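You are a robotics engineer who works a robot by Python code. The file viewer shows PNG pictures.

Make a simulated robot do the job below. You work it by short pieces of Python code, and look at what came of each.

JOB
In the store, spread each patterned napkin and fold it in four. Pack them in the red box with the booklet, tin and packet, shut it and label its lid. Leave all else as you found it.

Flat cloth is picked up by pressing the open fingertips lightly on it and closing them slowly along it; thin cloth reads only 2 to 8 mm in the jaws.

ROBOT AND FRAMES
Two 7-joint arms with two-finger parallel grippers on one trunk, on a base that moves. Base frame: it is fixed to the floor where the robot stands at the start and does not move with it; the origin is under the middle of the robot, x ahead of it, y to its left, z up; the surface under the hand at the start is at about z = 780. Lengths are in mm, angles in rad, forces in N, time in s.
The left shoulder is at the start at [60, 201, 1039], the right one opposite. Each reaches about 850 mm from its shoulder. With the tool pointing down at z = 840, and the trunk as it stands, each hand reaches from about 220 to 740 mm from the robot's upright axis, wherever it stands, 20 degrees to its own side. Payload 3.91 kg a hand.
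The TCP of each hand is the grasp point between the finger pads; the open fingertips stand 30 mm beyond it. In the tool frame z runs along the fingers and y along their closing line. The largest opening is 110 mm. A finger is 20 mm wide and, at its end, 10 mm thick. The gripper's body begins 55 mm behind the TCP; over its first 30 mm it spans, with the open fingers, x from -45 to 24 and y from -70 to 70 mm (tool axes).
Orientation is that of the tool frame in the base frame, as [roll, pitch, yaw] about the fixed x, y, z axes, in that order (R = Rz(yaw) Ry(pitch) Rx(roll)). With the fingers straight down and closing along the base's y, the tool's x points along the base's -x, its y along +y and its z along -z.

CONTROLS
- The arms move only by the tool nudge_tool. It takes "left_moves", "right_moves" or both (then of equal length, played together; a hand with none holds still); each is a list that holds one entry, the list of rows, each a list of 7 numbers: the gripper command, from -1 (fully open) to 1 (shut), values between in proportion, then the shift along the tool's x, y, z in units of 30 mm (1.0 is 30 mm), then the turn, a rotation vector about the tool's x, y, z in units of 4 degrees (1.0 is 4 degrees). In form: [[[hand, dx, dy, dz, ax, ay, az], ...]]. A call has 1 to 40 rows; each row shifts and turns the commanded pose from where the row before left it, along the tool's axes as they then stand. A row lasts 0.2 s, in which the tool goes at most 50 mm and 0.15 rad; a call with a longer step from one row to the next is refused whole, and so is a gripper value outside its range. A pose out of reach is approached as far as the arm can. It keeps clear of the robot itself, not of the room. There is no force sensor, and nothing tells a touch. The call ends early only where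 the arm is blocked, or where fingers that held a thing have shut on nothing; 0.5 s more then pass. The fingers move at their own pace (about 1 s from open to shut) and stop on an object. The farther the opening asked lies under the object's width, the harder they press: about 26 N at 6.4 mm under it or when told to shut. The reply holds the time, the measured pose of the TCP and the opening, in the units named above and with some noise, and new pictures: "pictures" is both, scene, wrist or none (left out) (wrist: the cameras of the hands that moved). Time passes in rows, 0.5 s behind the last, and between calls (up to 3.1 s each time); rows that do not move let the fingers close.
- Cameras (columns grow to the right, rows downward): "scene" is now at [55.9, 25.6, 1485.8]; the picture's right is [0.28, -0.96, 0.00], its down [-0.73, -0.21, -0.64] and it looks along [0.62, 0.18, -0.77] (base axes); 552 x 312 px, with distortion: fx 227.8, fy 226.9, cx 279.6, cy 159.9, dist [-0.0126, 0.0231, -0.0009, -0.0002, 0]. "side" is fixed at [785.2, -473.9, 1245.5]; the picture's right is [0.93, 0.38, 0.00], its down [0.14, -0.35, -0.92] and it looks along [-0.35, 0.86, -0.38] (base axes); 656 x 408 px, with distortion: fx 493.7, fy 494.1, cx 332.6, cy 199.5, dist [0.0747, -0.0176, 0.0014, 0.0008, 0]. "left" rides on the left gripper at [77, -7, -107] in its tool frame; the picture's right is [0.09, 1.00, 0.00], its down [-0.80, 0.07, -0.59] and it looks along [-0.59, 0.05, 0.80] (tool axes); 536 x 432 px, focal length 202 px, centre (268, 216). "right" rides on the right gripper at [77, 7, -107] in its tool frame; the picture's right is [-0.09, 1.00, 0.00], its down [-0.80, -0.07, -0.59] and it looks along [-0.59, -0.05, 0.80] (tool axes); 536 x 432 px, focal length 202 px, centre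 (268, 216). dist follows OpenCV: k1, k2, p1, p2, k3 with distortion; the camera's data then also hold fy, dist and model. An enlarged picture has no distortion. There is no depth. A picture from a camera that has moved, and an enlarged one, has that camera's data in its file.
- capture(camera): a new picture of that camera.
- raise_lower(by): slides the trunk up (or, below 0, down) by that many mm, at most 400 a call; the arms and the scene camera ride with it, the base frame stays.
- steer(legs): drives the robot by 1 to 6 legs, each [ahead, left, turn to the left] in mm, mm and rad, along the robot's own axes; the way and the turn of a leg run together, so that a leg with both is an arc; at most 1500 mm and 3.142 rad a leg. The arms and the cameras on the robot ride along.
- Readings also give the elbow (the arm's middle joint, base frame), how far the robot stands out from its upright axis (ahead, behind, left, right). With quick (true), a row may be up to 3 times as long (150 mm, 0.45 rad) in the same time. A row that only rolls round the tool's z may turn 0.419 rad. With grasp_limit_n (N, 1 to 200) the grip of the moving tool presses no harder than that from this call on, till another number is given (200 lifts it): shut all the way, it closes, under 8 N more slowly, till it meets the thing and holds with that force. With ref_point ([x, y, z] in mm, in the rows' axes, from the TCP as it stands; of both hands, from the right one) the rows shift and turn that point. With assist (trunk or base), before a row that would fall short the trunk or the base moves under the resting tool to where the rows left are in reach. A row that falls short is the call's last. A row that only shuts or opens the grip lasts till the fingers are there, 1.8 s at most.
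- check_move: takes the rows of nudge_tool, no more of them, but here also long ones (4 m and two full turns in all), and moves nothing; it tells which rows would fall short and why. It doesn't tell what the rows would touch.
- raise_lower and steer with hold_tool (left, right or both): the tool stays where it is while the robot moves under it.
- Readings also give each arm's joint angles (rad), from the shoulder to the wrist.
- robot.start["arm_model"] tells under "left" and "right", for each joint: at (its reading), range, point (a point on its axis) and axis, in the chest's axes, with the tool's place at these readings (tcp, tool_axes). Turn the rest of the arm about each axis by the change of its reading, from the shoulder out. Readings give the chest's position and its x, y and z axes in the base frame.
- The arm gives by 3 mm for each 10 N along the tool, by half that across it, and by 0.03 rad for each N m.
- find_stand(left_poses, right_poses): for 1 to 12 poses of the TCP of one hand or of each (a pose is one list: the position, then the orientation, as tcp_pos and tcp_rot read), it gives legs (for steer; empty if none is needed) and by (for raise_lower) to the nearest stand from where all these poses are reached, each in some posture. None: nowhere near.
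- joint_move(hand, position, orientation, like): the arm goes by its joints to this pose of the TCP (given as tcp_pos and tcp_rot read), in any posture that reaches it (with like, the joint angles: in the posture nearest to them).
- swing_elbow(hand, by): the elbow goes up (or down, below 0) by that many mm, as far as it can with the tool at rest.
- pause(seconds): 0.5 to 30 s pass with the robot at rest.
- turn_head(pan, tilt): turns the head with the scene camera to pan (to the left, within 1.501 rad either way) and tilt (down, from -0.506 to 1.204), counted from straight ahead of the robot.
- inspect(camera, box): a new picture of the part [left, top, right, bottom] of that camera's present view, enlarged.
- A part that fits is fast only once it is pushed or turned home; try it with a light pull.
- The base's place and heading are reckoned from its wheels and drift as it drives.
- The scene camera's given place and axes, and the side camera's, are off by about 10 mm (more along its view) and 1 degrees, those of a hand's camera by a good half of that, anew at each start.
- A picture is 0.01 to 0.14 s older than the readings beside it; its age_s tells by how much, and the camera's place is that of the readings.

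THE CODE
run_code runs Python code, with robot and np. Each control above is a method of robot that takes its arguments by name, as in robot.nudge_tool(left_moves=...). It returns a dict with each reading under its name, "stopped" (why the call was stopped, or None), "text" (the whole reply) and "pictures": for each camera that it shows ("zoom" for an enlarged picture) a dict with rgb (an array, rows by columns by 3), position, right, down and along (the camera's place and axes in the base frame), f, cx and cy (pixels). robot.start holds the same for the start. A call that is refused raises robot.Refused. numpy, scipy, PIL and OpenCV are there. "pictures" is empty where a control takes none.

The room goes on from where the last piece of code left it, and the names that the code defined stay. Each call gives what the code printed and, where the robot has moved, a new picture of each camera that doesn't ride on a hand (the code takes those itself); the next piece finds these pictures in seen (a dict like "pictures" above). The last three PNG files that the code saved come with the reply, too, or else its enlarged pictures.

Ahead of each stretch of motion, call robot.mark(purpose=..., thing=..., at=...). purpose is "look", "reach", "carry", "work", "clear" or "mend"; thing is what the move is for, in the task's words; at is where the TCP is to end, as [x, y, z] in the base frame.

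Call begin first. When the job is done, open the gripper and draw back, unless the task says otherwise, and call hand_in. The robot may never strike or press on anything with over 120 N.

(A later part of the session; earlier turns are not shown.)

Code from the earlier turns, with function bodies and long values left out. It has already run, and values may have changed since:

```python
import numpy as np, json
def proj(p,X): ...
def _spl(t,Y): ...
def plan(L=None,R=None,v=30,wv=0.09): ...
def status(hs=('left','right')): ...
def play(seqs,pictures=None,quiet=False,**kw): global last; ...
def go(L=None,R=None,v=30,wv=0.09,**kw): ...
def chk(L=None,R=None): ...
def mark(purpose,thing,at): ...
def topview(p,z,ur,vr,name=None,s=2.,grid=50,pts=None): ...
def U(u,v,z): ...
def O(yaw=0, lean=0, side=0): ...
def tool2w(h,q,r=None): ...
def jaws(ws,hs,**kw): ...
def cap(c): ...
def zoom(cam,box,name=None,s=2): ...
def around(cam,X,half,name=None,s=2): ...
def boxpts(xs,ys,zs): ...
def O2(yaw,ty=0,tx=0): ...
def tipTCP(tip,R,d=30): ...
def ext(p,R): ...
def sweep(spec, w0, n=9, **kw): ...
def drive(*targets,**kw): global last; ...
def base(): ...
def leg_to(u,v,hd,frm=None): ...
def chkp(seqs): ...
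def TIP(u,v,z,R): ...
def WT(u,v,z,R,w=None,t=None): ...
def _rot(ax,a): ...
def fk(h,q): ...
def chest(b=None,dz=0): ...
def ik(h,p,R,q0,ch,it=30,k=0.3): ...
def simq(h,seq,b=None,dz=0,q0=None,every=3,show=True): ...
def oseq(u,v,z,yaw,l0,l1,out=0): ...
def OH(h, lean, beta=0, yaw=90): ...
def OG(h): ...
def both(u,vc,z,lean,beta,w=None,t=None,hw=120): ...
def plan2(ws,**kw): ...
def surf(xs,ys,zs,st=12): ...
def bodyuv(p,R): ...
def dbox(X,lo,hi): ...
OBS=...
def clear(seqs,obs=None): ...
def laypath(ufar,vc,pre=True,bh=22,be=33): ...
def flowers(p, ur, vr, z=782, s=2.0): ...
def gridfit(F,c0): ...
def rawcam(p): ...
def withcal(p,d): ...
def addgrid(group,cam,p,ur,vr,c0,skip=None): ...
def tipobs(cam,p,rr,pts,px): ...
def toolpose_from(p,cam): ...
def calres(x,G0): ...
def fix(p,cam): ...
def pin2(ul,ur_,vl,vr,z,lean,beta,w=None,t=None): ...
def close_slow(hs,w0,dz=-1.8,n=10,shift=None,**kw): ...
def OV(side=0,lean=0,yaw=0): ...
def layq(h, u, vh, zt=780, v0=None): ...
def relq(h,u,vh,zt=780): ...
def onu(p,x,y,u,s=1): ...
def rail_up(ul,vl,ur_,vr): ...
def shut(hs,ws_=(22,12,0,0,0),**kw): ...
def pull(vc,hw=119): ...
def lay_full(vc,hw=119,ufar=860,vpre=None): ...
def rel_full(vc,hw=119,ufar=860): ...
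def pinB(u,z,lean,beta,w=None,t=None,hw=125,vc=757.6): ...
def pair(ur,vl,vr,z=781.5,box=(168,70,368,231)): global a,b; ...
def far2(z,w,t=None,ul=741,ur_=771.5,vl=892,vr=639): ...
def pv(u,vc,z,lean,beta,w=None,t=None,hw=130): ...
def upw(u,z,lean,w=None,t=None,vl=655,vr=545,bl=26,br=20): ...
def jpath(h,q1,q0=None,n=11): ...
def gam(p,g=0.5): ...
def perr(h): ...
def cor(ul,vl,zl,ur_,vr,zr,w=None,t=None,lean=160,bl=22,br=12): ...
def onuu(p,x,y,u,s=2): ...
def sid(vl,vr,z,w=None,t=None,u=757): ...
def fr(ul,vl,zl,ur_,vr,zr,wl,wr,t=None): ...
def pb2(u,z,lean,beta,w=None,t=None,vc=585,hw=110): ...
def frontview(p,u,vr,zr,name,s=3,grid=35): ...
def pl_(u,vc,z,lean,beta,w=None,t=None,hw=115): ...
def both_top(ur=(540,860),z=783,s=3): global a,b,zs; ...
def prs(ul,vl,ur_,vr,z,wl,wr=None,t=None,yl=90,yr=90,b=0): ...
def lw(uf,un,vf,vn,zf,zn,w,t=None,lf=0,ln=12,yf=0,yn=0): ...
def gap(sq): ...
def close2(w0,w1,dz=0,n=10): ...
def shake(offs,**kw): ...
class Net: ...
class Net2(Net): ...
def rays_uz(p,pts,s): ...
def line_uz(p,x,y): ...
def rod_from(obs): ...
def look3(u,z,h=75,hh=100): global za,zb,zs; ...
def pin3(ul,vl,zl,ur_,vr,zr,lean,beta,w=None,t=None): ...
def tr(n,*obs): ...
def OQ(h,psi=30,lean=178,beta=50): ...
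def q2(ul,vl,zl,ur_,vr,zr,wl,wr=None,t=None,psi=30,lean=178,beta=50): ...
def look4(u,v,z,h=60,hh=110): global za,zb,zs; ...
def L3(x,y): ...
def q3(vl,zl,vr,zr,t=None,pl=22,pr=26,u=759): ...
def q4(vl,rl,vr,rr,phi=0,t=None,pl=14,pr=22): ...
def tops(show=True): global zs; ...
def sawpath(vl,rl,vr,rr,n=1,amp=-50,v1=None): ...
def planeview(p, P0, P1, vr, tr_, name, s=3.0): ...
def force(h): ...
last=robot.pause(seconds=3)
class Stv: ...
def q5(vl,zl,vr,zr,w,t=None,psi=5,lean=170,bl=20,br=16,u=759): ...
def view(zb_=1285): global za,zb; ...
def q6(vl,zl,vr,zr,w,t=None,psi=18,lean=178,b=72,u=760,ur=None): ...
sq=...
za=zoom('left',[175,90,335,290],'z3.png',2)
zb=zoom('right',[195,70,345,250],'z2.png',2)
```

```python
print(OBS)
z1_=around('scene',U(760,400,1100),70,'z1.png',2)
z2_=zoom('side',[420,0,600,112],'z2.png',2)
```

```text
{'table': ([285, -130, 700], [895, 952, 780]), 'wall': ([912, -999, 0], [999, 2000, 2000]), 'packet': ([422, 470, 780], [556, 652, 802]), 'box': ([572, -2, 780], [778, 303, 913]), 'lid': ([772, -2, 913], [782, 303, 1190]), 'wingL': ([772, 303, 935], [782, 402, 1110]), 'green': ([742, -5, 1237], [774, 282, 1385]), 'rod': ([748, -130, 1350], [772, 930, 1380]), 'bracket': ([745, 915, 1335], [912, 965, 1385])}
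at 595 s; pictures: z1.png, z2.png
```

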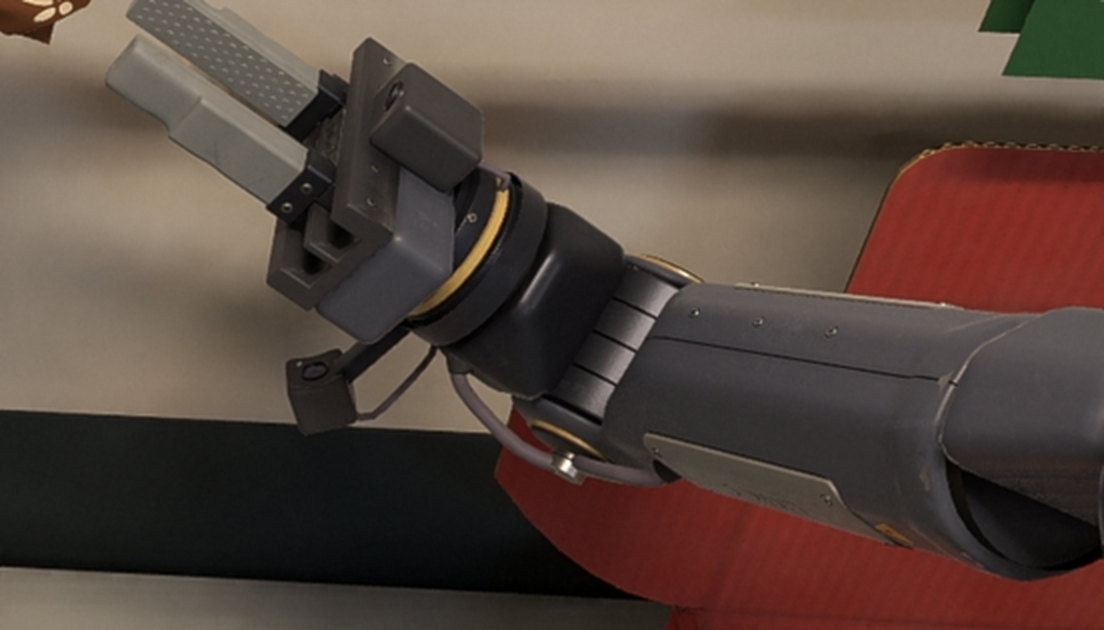

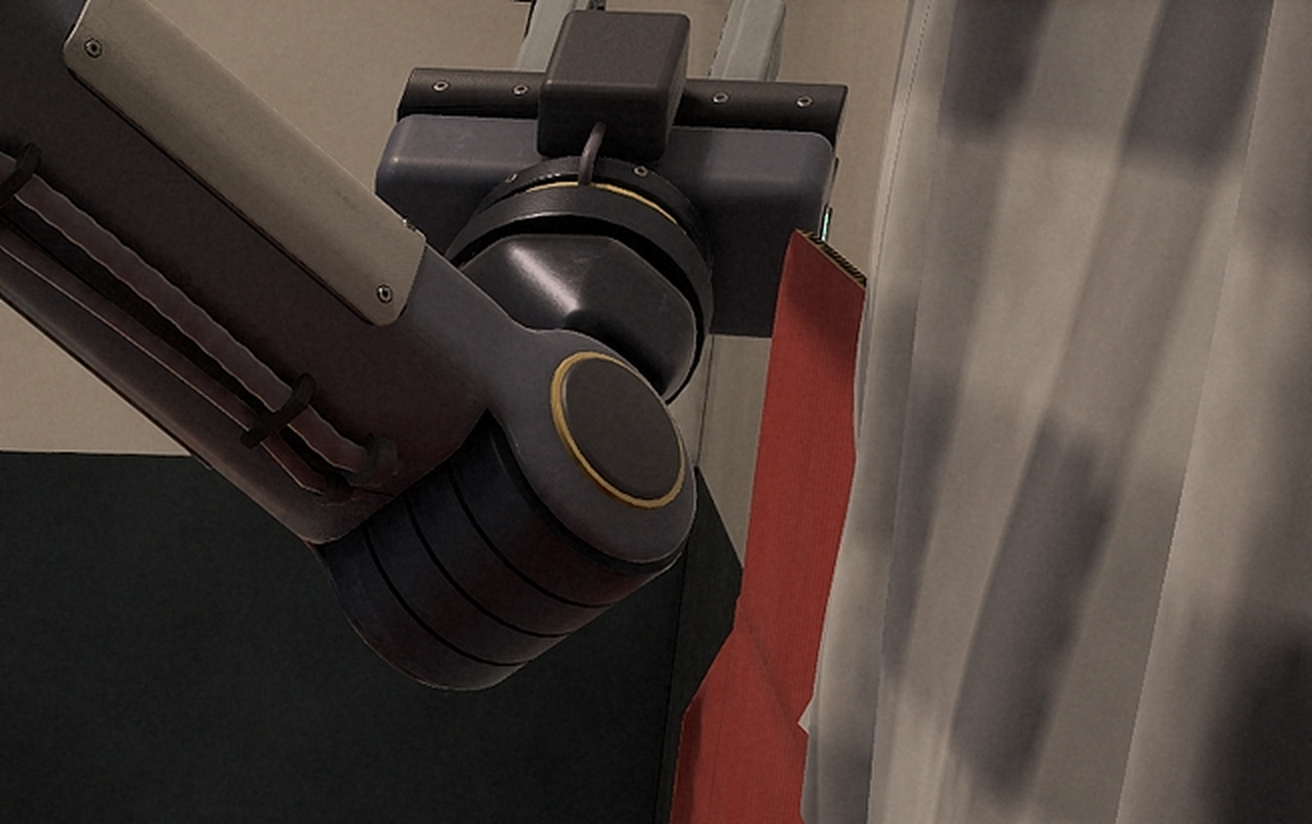

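```python
def minclear(seqs,obs=None,skip=()):
    m=(1e9,None)
    for h,sq_ in seqs.items():
        for i,s_ in enumerate(sq_):
            X=bodyuv(s_[0],s_[1])
            for k,(lo,hi) in (obs or OBS).items():
                if k in skip: continue
                x=float(dbox(X,lo,hi))
                if x<m[0]: m=(x,(h,k,i))
    return m
def safe(sq,lim=5,skip=(),**kw):
    t=chkp(sq); m=minclear(sq,skip=skip); print('min clearance',round(m[0]),m[1])
    assert 'every row' in t and m[0]>=lim, 'not played'
    return play(sq,**kw)
tr('back R corner',(zb,505,585),(za,605,268))
tr('front R corner',(zb,733,350),(za,490,148))
tr('front R c1',(zb,742,430),(za,465,215))
sq=plan(R=[WT(774,572,1262,OQ('right',14,178,64),28),WT(780,585,1288,OQ('right',14,178,64),27),WT(780,613,1301,OQ('right',14,178,64),27)],v=16); clear(sq); chkp(sq)
```

```text
back R corner [ 782.2  600.6 1278.4] [1.1, 1.1]
front R corner [ 740.3  630.2 1238.6] [0.4, 0.4]
front R c1 [ 735.5  627.5 1258. ] [1.0, 1.0]
  right clearance {'lid': (20, 2), 'wingL': (5, 0)}
6 rows: every row is in reach
at 595 s; pictures: scene, side
```

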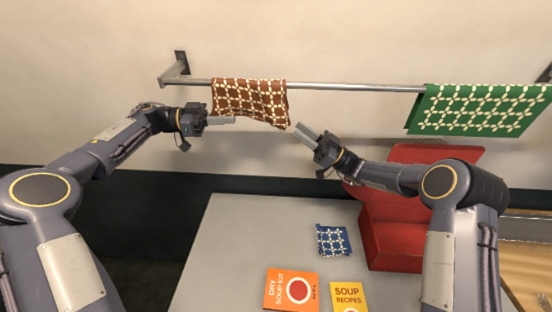

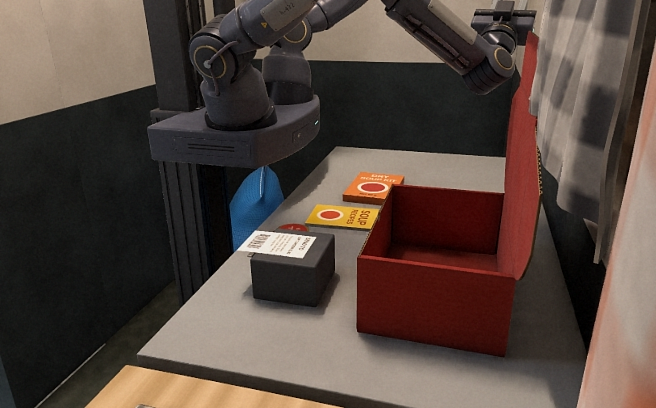

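```python
Rr=OQ('right',14,178,68)
mark('mend','brown patterned napkin',TIP(780,612,1287,Rr))
sq=plan(R=[WT(770,574,1260,Rr,28),WT(780,586,1279,Rr,28),WT(781,611,1287,Rr,28)],v=16); safe(sq,lim=4,quiet=True)
za=zoom('left',[175,90,335,290],'z3.png',2); zb=zoom('right',[195,120,345,300],'z2.png',2); view(1265)
```

```text
6 rows: every row is in reach
min clearance 7 ('right', 'wingL', 0)
{'left': array([7., 1., 1.]), 'right': array([4., 1., 4.])} 2.0 27.7 (np.float64(786.0), np.float64(605.0))
at 597 s; pictures: scene, side, z3.png, z2.png, z1.png
```

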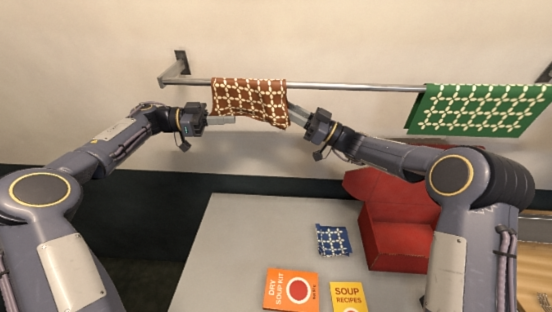

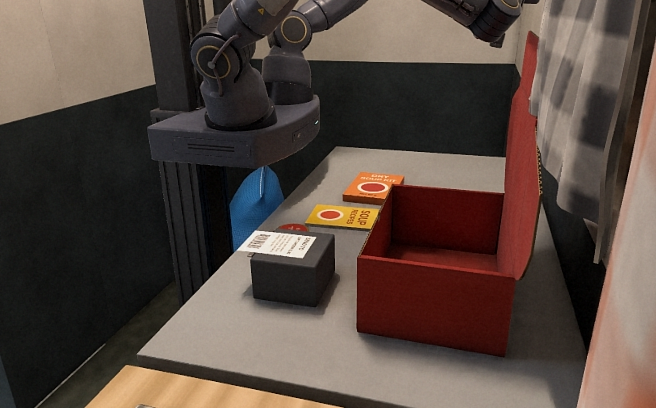

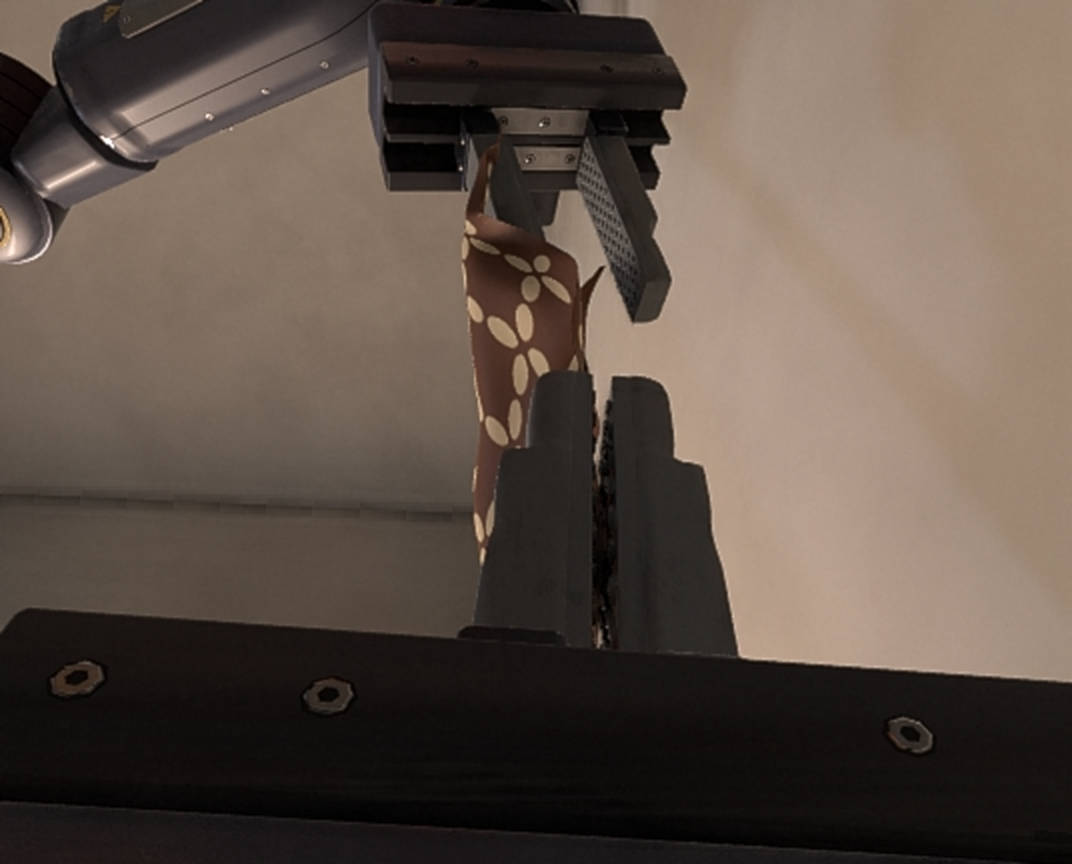

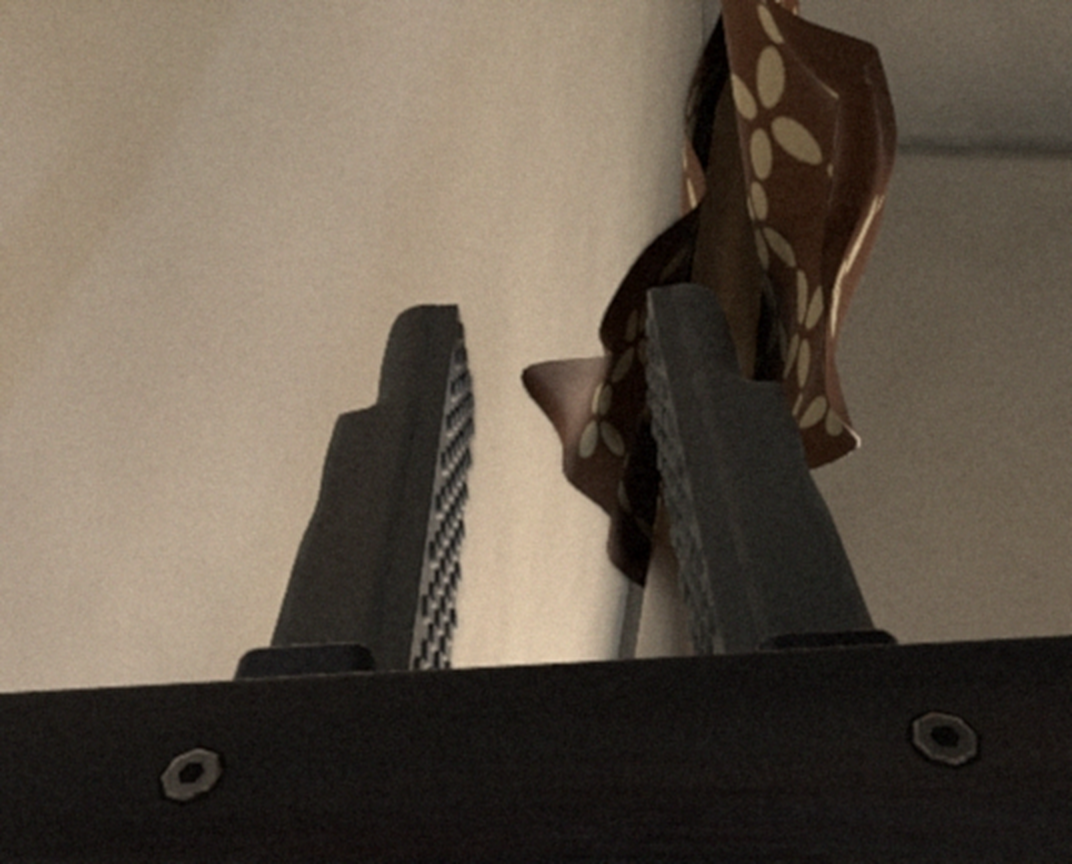

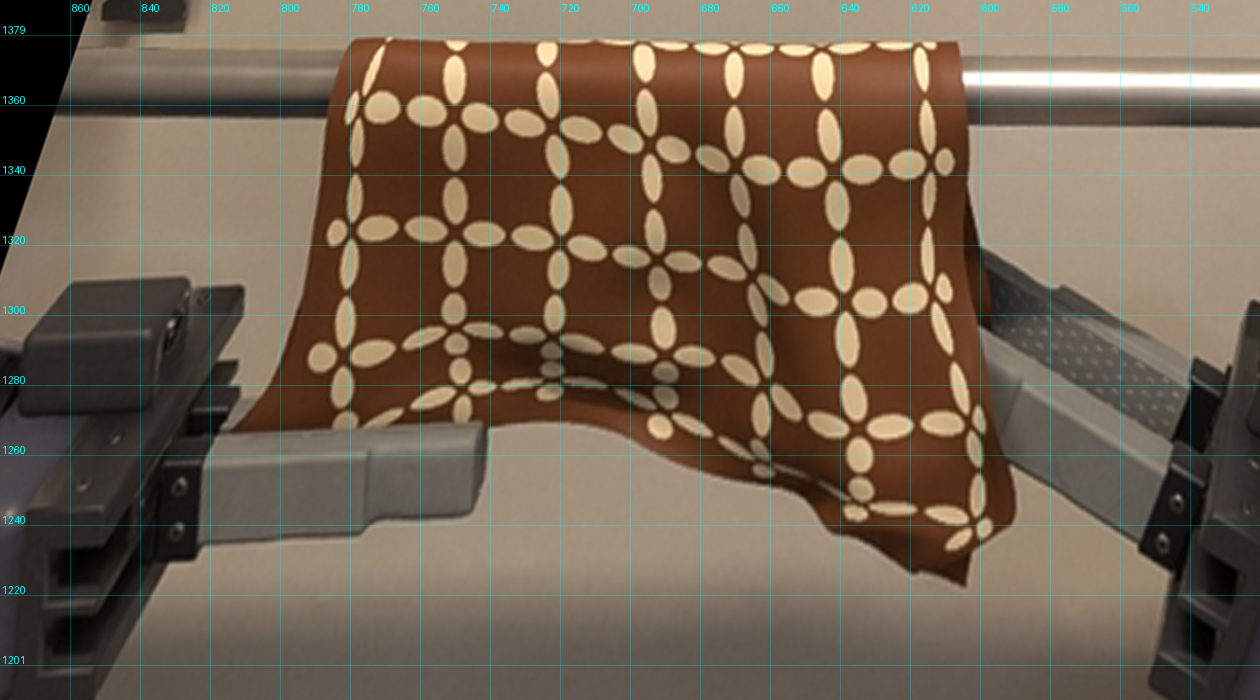

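```python
sq=plan(R=[WT(781,611,1287,Rr,0,t=1)]); play(sq,quiet=True,grasp_limit_n=200); print(last['right_grip_width'])
if last['right_grip_width']>0.3:
    Rr2=OQ('right',14,178,72)
    sq=plan(R=[WT(774,602,1253,Rr2,0)],v=8); safe(sq,quiet=True)
za=zoom('left',[175,90,335,290],'z3.png',2); zb=zoom('right',[195,120,345,300],'z2.png',2); view(1265)
```

```text
1.7
5 rows: every row is in reach
min clearance 34 ('right', 'lid', 4)
{'left': array([6., 0., 2.]), 'right': array([-1.,  1.,  4.])} 2.0 1.7 (np.float64(786.0), np.float64(613.0))
at 600 s; pictures: scene, side, z3.png, z2.png, z1.png
```

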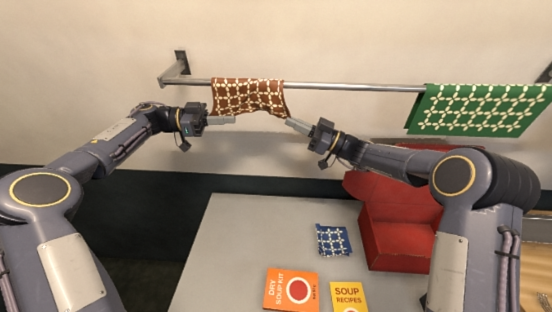

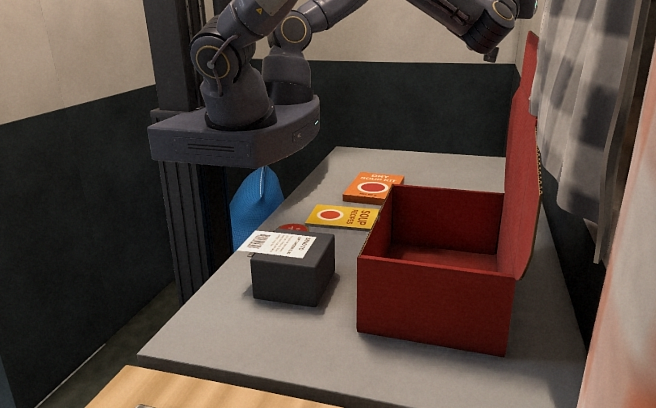

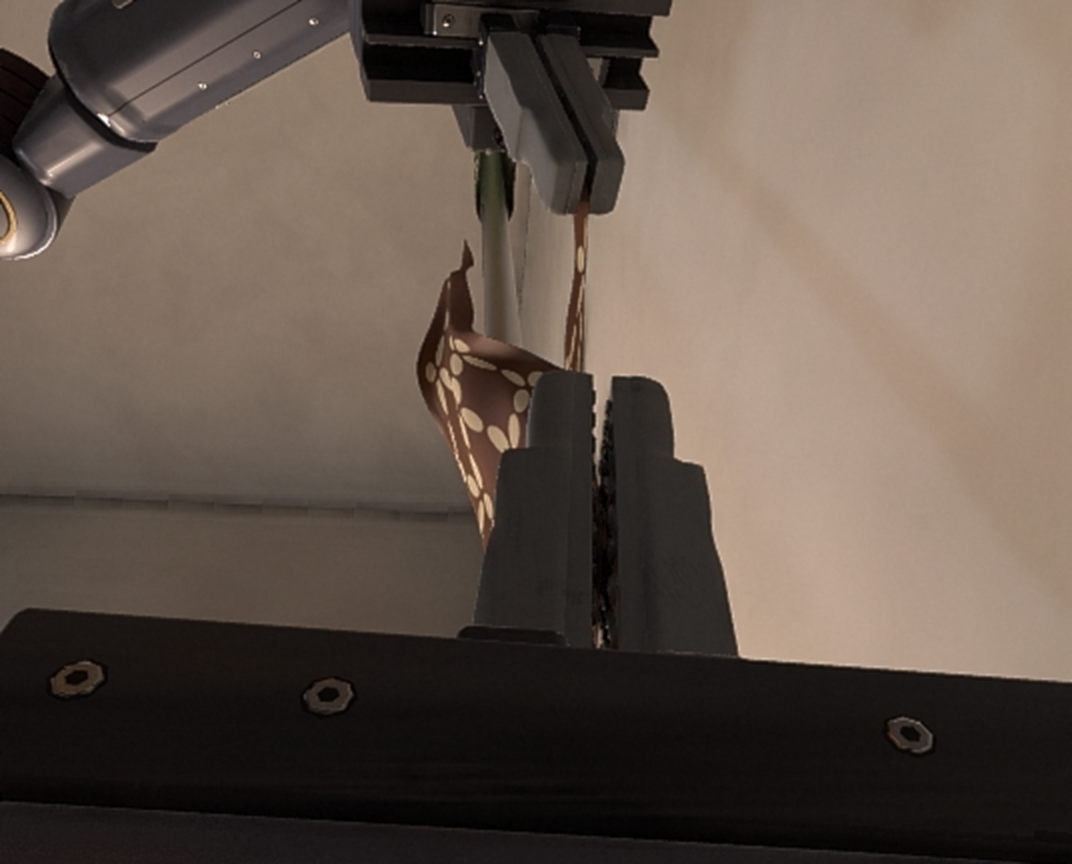

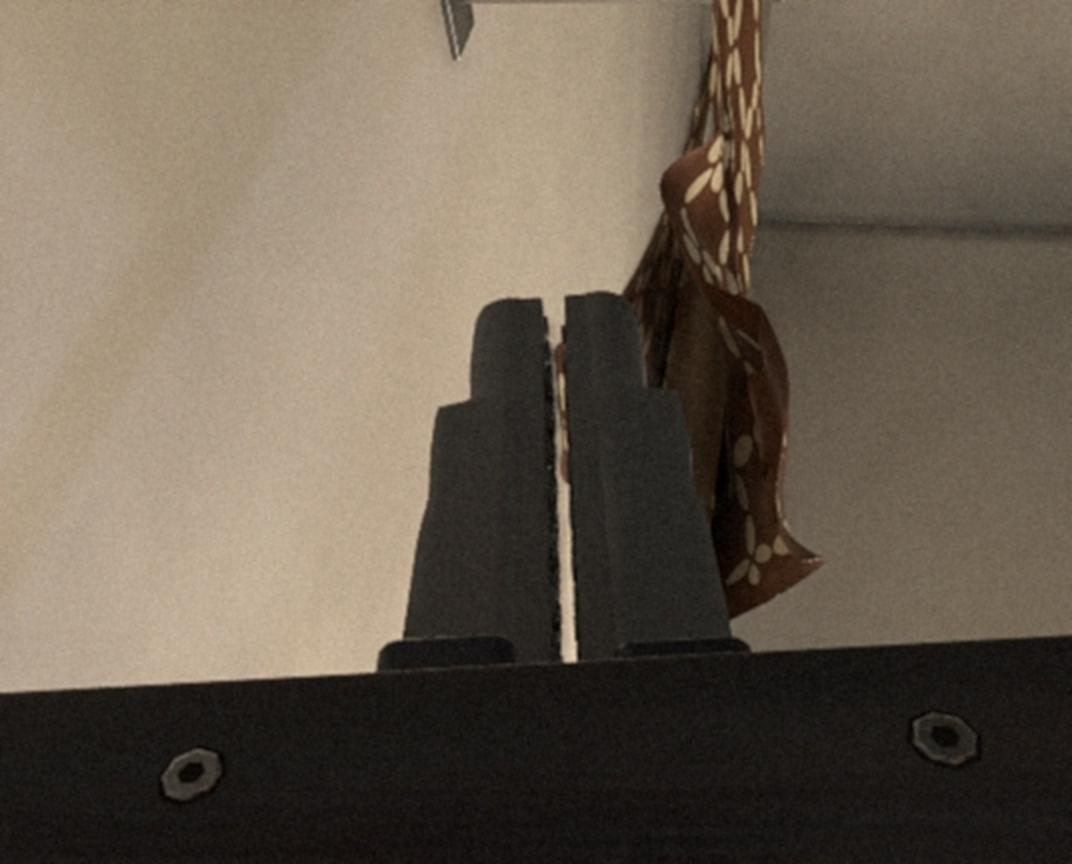

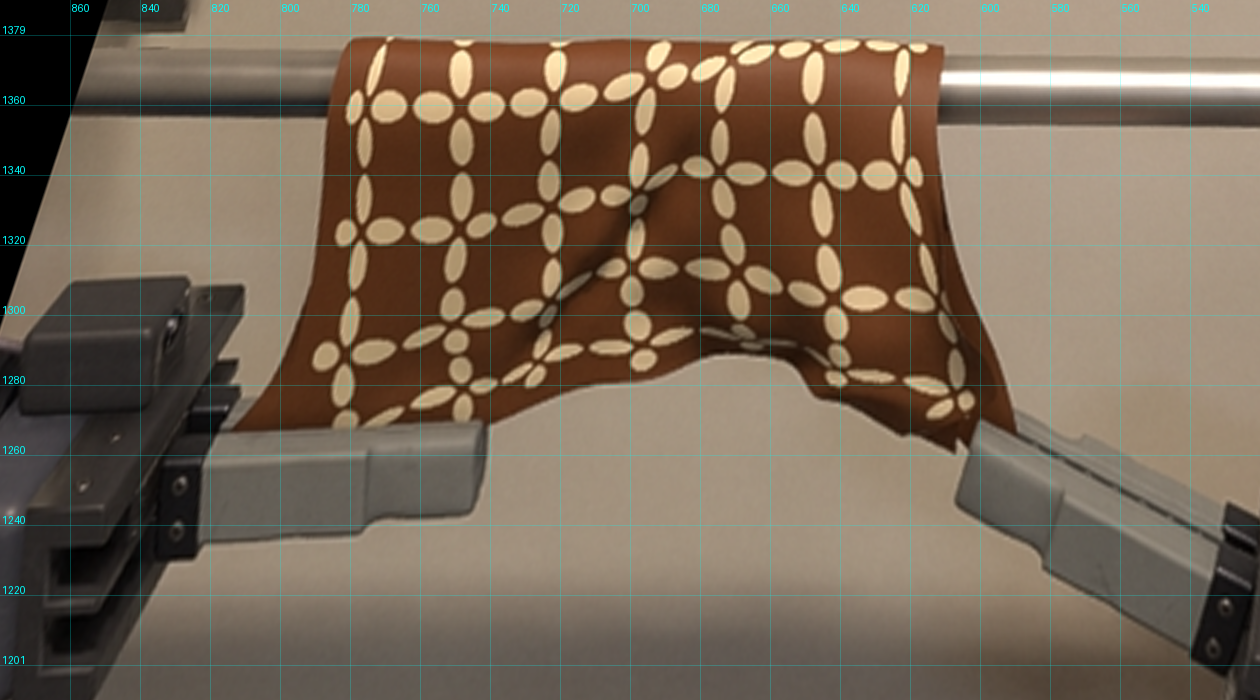

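```python
Rr3=OQ('right',10,178,72)
sq=plan(R=[WT(773,604,1258,Rr2,24,t=2),WT(768,580,1252,Rr3,44,t=2),WT(758,576,1252,Rr3,62,t=2)],v=12); safe(sq,quiet=True)
za=zoom('left',[175,90,335,290],'z3.png',2); zb=zoom('right',[175,100,365,300],'z2.png',2); view(1265)
```

```text
7 rows: every row is in reach
min clearance 8 ('right', 'lid', 4)
{'left': array([6., 1., 1.]), 'right': array([ 1., -1.,  4.])} 2.0 62.2 (np.float64(785.0), np.float64(612.0))
at 601 s; pictures: scene, side, z3.png, z2.png, z1.png
```

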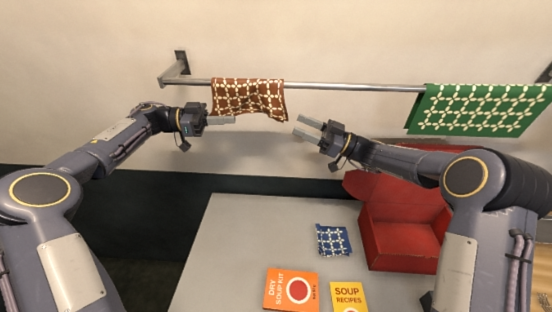

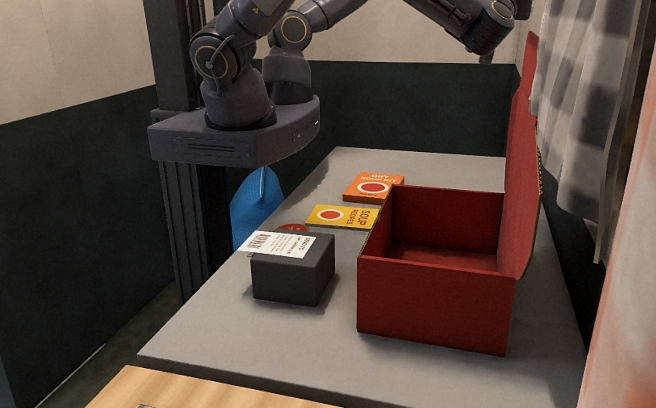

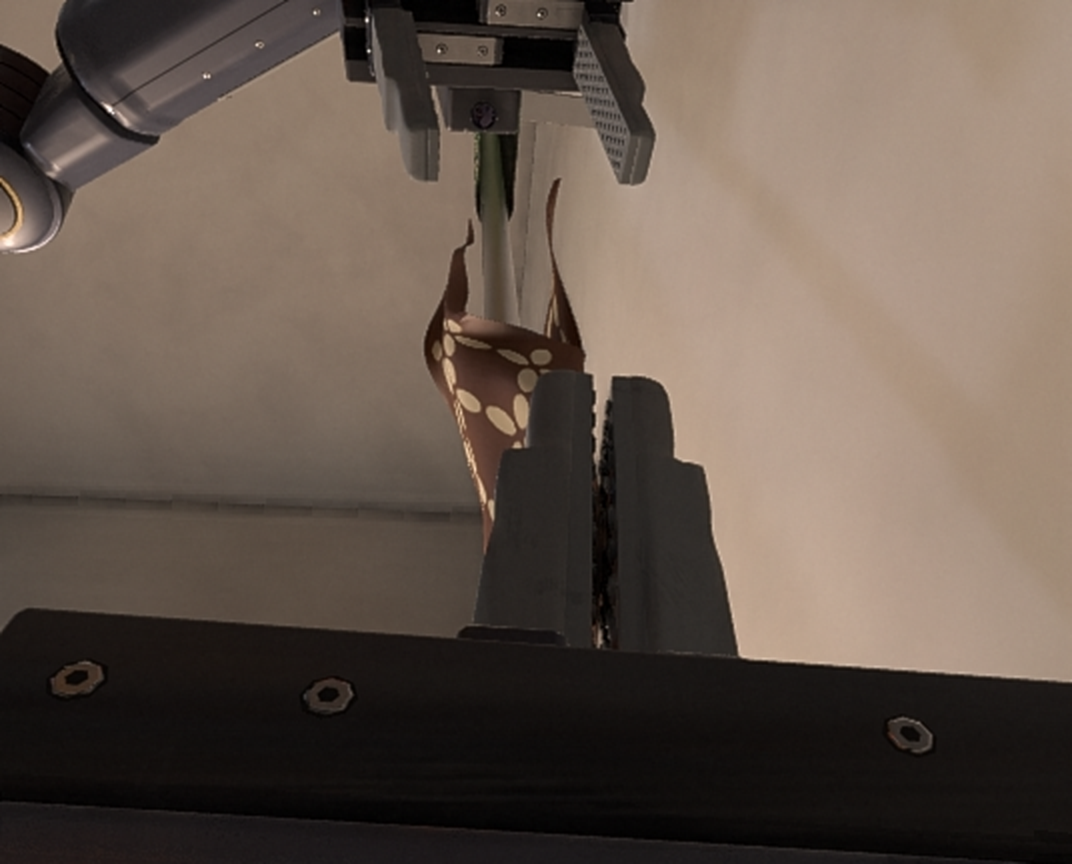

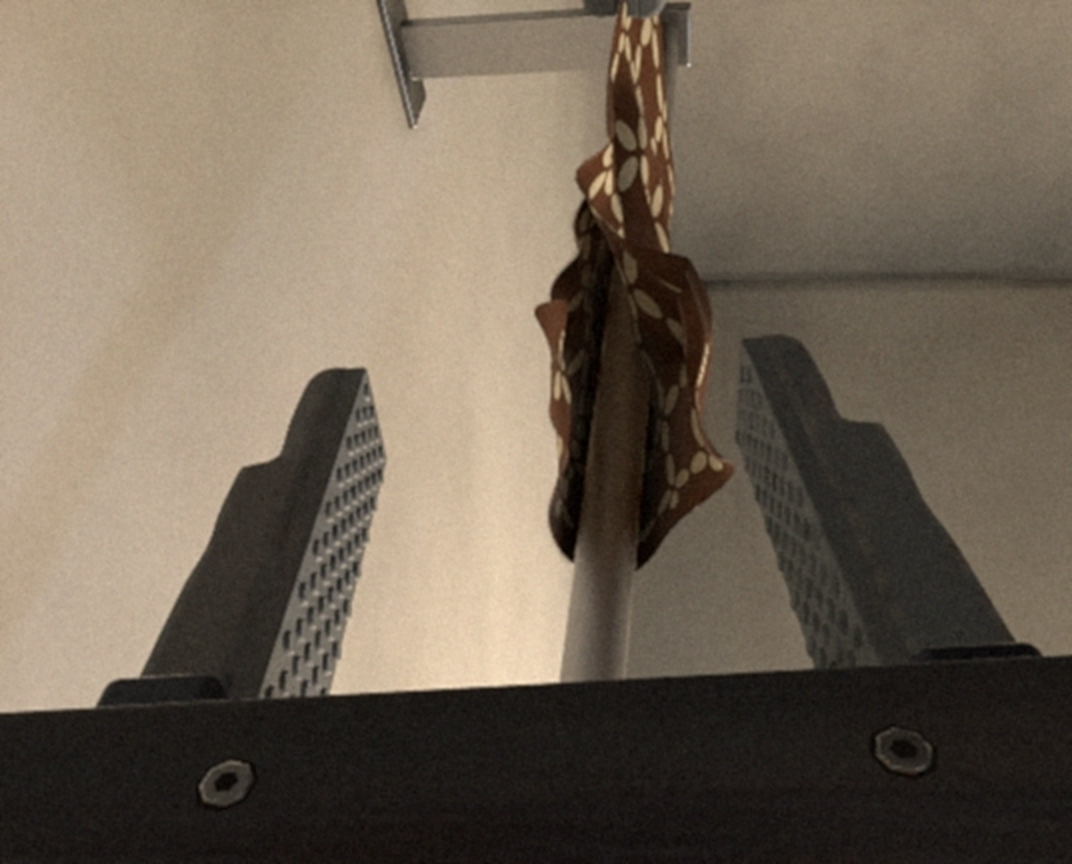

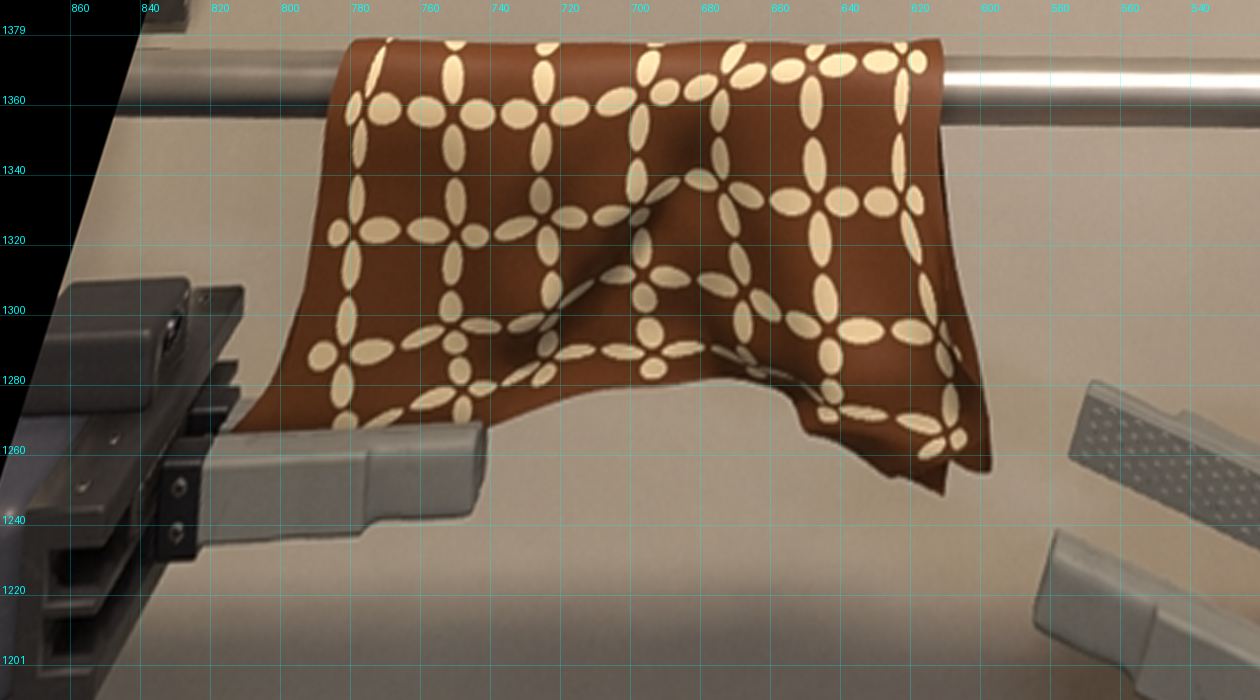

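```python
mark('mend','brown patterned napkin',TIP(757,620,1261,Rr3))
sq=plan(R=[WT(757,620,1261,Rr3,56,t=3),WT(757,620,1261.2,Rr3,26,t=2),WT(757,620,1261,Rr3,0,t=1)],v=16); safe(sq,quiet=True); print(last['right_grip_width'])
Rl3=OQ('left',10,178,68)
assert last['right_grip_width']>0.3
sq=plan(L=[WT(760,746,1255,OQ('left',6,178,88),40,t=2),WT(760,790,1238,OQ('left',8,178,78),56),WT(758,835,1240,Rl3,60)],v=20); safe(sq,quiet=True)
za=zoom('left',[165,80,355,290],'z3.png',2); zb=zoom('right',[215,70,345,200],'z2.png',2); view(1265)
```

```text
6 rows: every row is in reach
min clearance 21 ('right', 'lid', 0)
1.7
7 rows: every row is in reach
min clearance 33 ('left', 'bracket', 0)
{'left': array([3., 3., 1.]), 'right': array([2., 1., 2.])} 59.9 1.7 (np.float64(788.0), np.float64(611.0))
at 606 s; pictures: scene, side, z3.png, z2.png, z1.png
```

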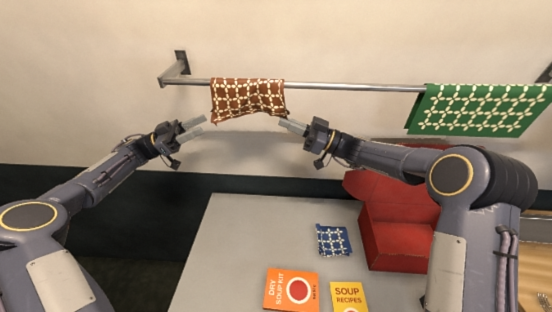

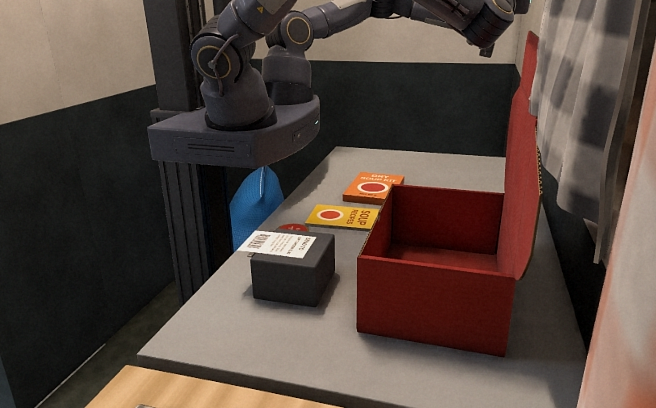

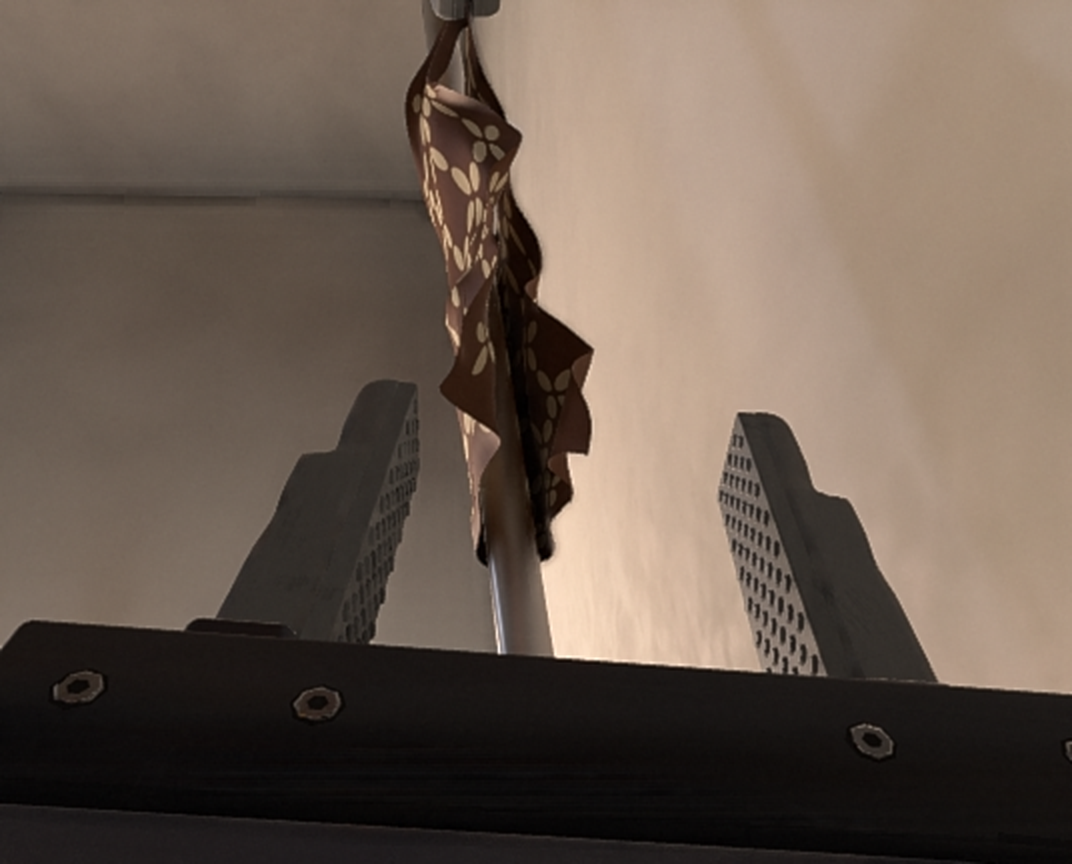

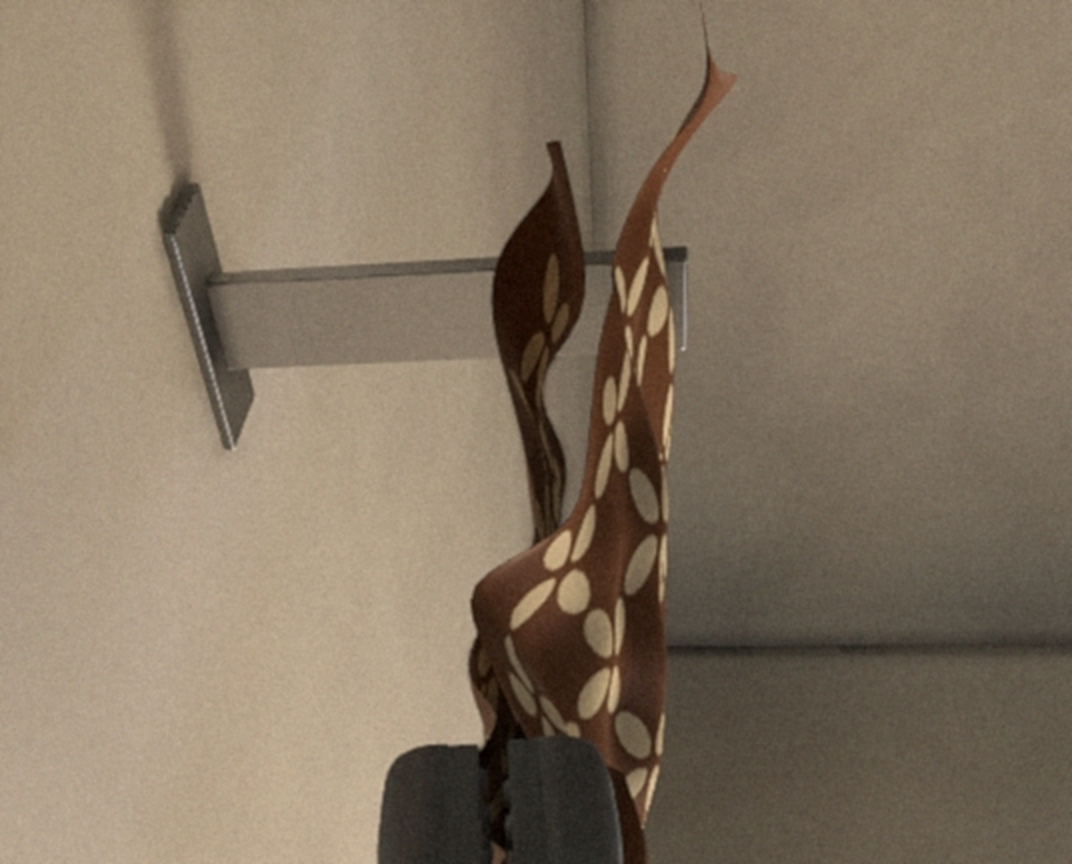

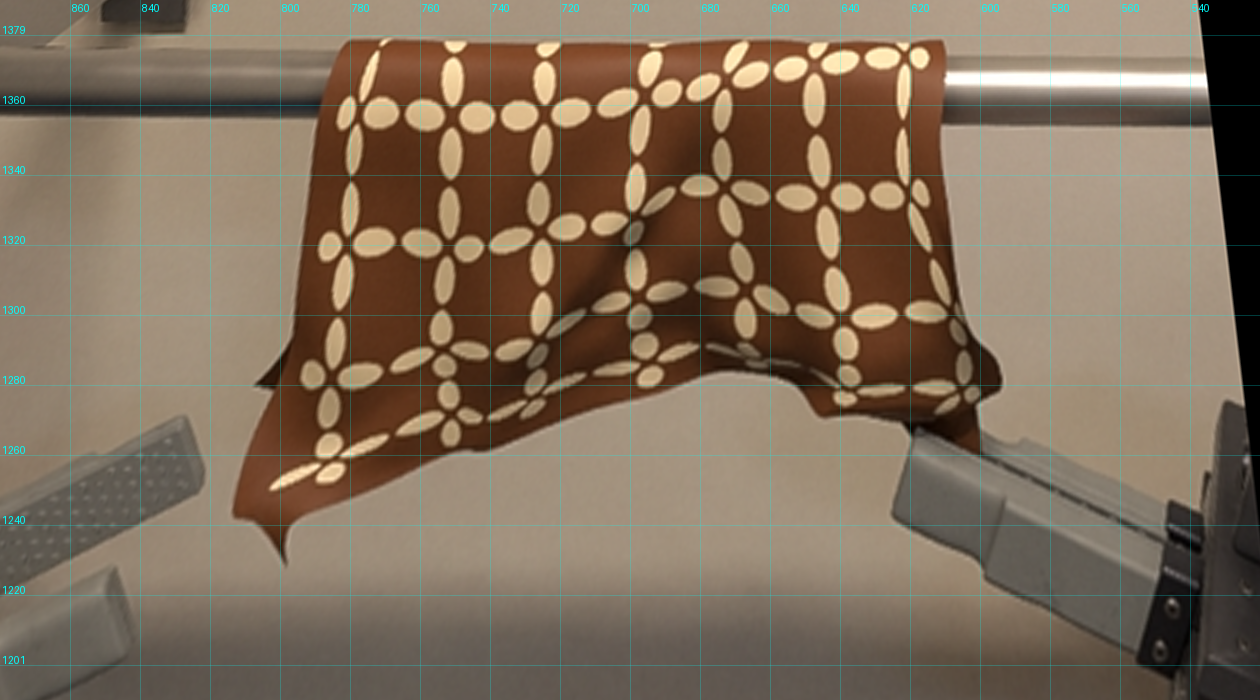

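```python
zs=around('scene',U(760,700,1300),70,'z1.png',2)
tr('back corner',(zb,555,145),(za,588,452))
tr('front corner',(zb,701,3),(za,470,270))
tr('front c1',(zb,737,77),(za,441,388))
print(proj(zs,np.array([U(772,812,1270),U(742,787,1250)]))*2)
```

```text
back corner [ 771.1  812.7 1272. ] [1.2, 1.2]
front corner [ 742.6  786.6 1239.8] [0.0, 0.0]
front c1 [ 735.7  804.  1258.3] [0.6, 0.6]
[[248.  374.6]
 [307.7 472.2]]
at 606 s; pictures: z1.png
```

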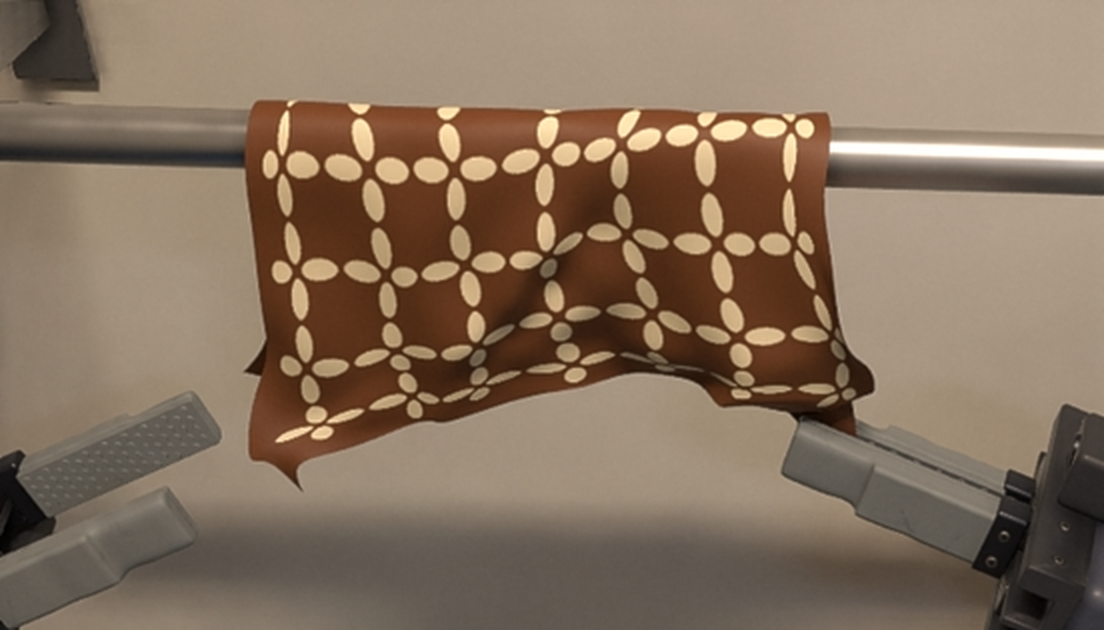

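```python
Rl4=OQ('left',8,178,88)
mark('mend','brown patterned napkin',TIP(756,793,1267,Rl4))
sq=plan(L=[WT(755,815,1263,OQ('left',9,178,82),58,t=3),WT(755,793,1267,Rl4,54,t=2),WT(757,793,1267,Rl4,24,t=2),WT(757,793,1267.2,Rl4,0,t=1)],v=16); safe(sq,quiet=True); print(last['left_grip_width'])
assert last['left_grip_width']>0.3
sq=plan(L=[WT(758,803,1256,OQ('left',8,178,80),0,t=5)],R=[WT(758,606,1250,OQ('right',10,178,72),0,t=5)]); safe(sq,quiet=True)
za=zoom('left',[165,80,355,290],'z3.png',2); zb=zoom('right',[175,70,365,300],'z2.png',2); view(1255)
```

```text
8 rows: every row is in reach
min clearance 26 ('left', 'bracket', 7)
2.0
5 rows: every row is in reach
min clearance 29 ('left', 'bracket', 0)
{'left': array([  0., -10.,  20.]), 'right': array([-4.,  3., 11.])} 2.0 1.7 (np.float64(787.0), np.float64(613.0))
at 610 s; pictures: scene, side, z3.png, z2.png, z1.png
```

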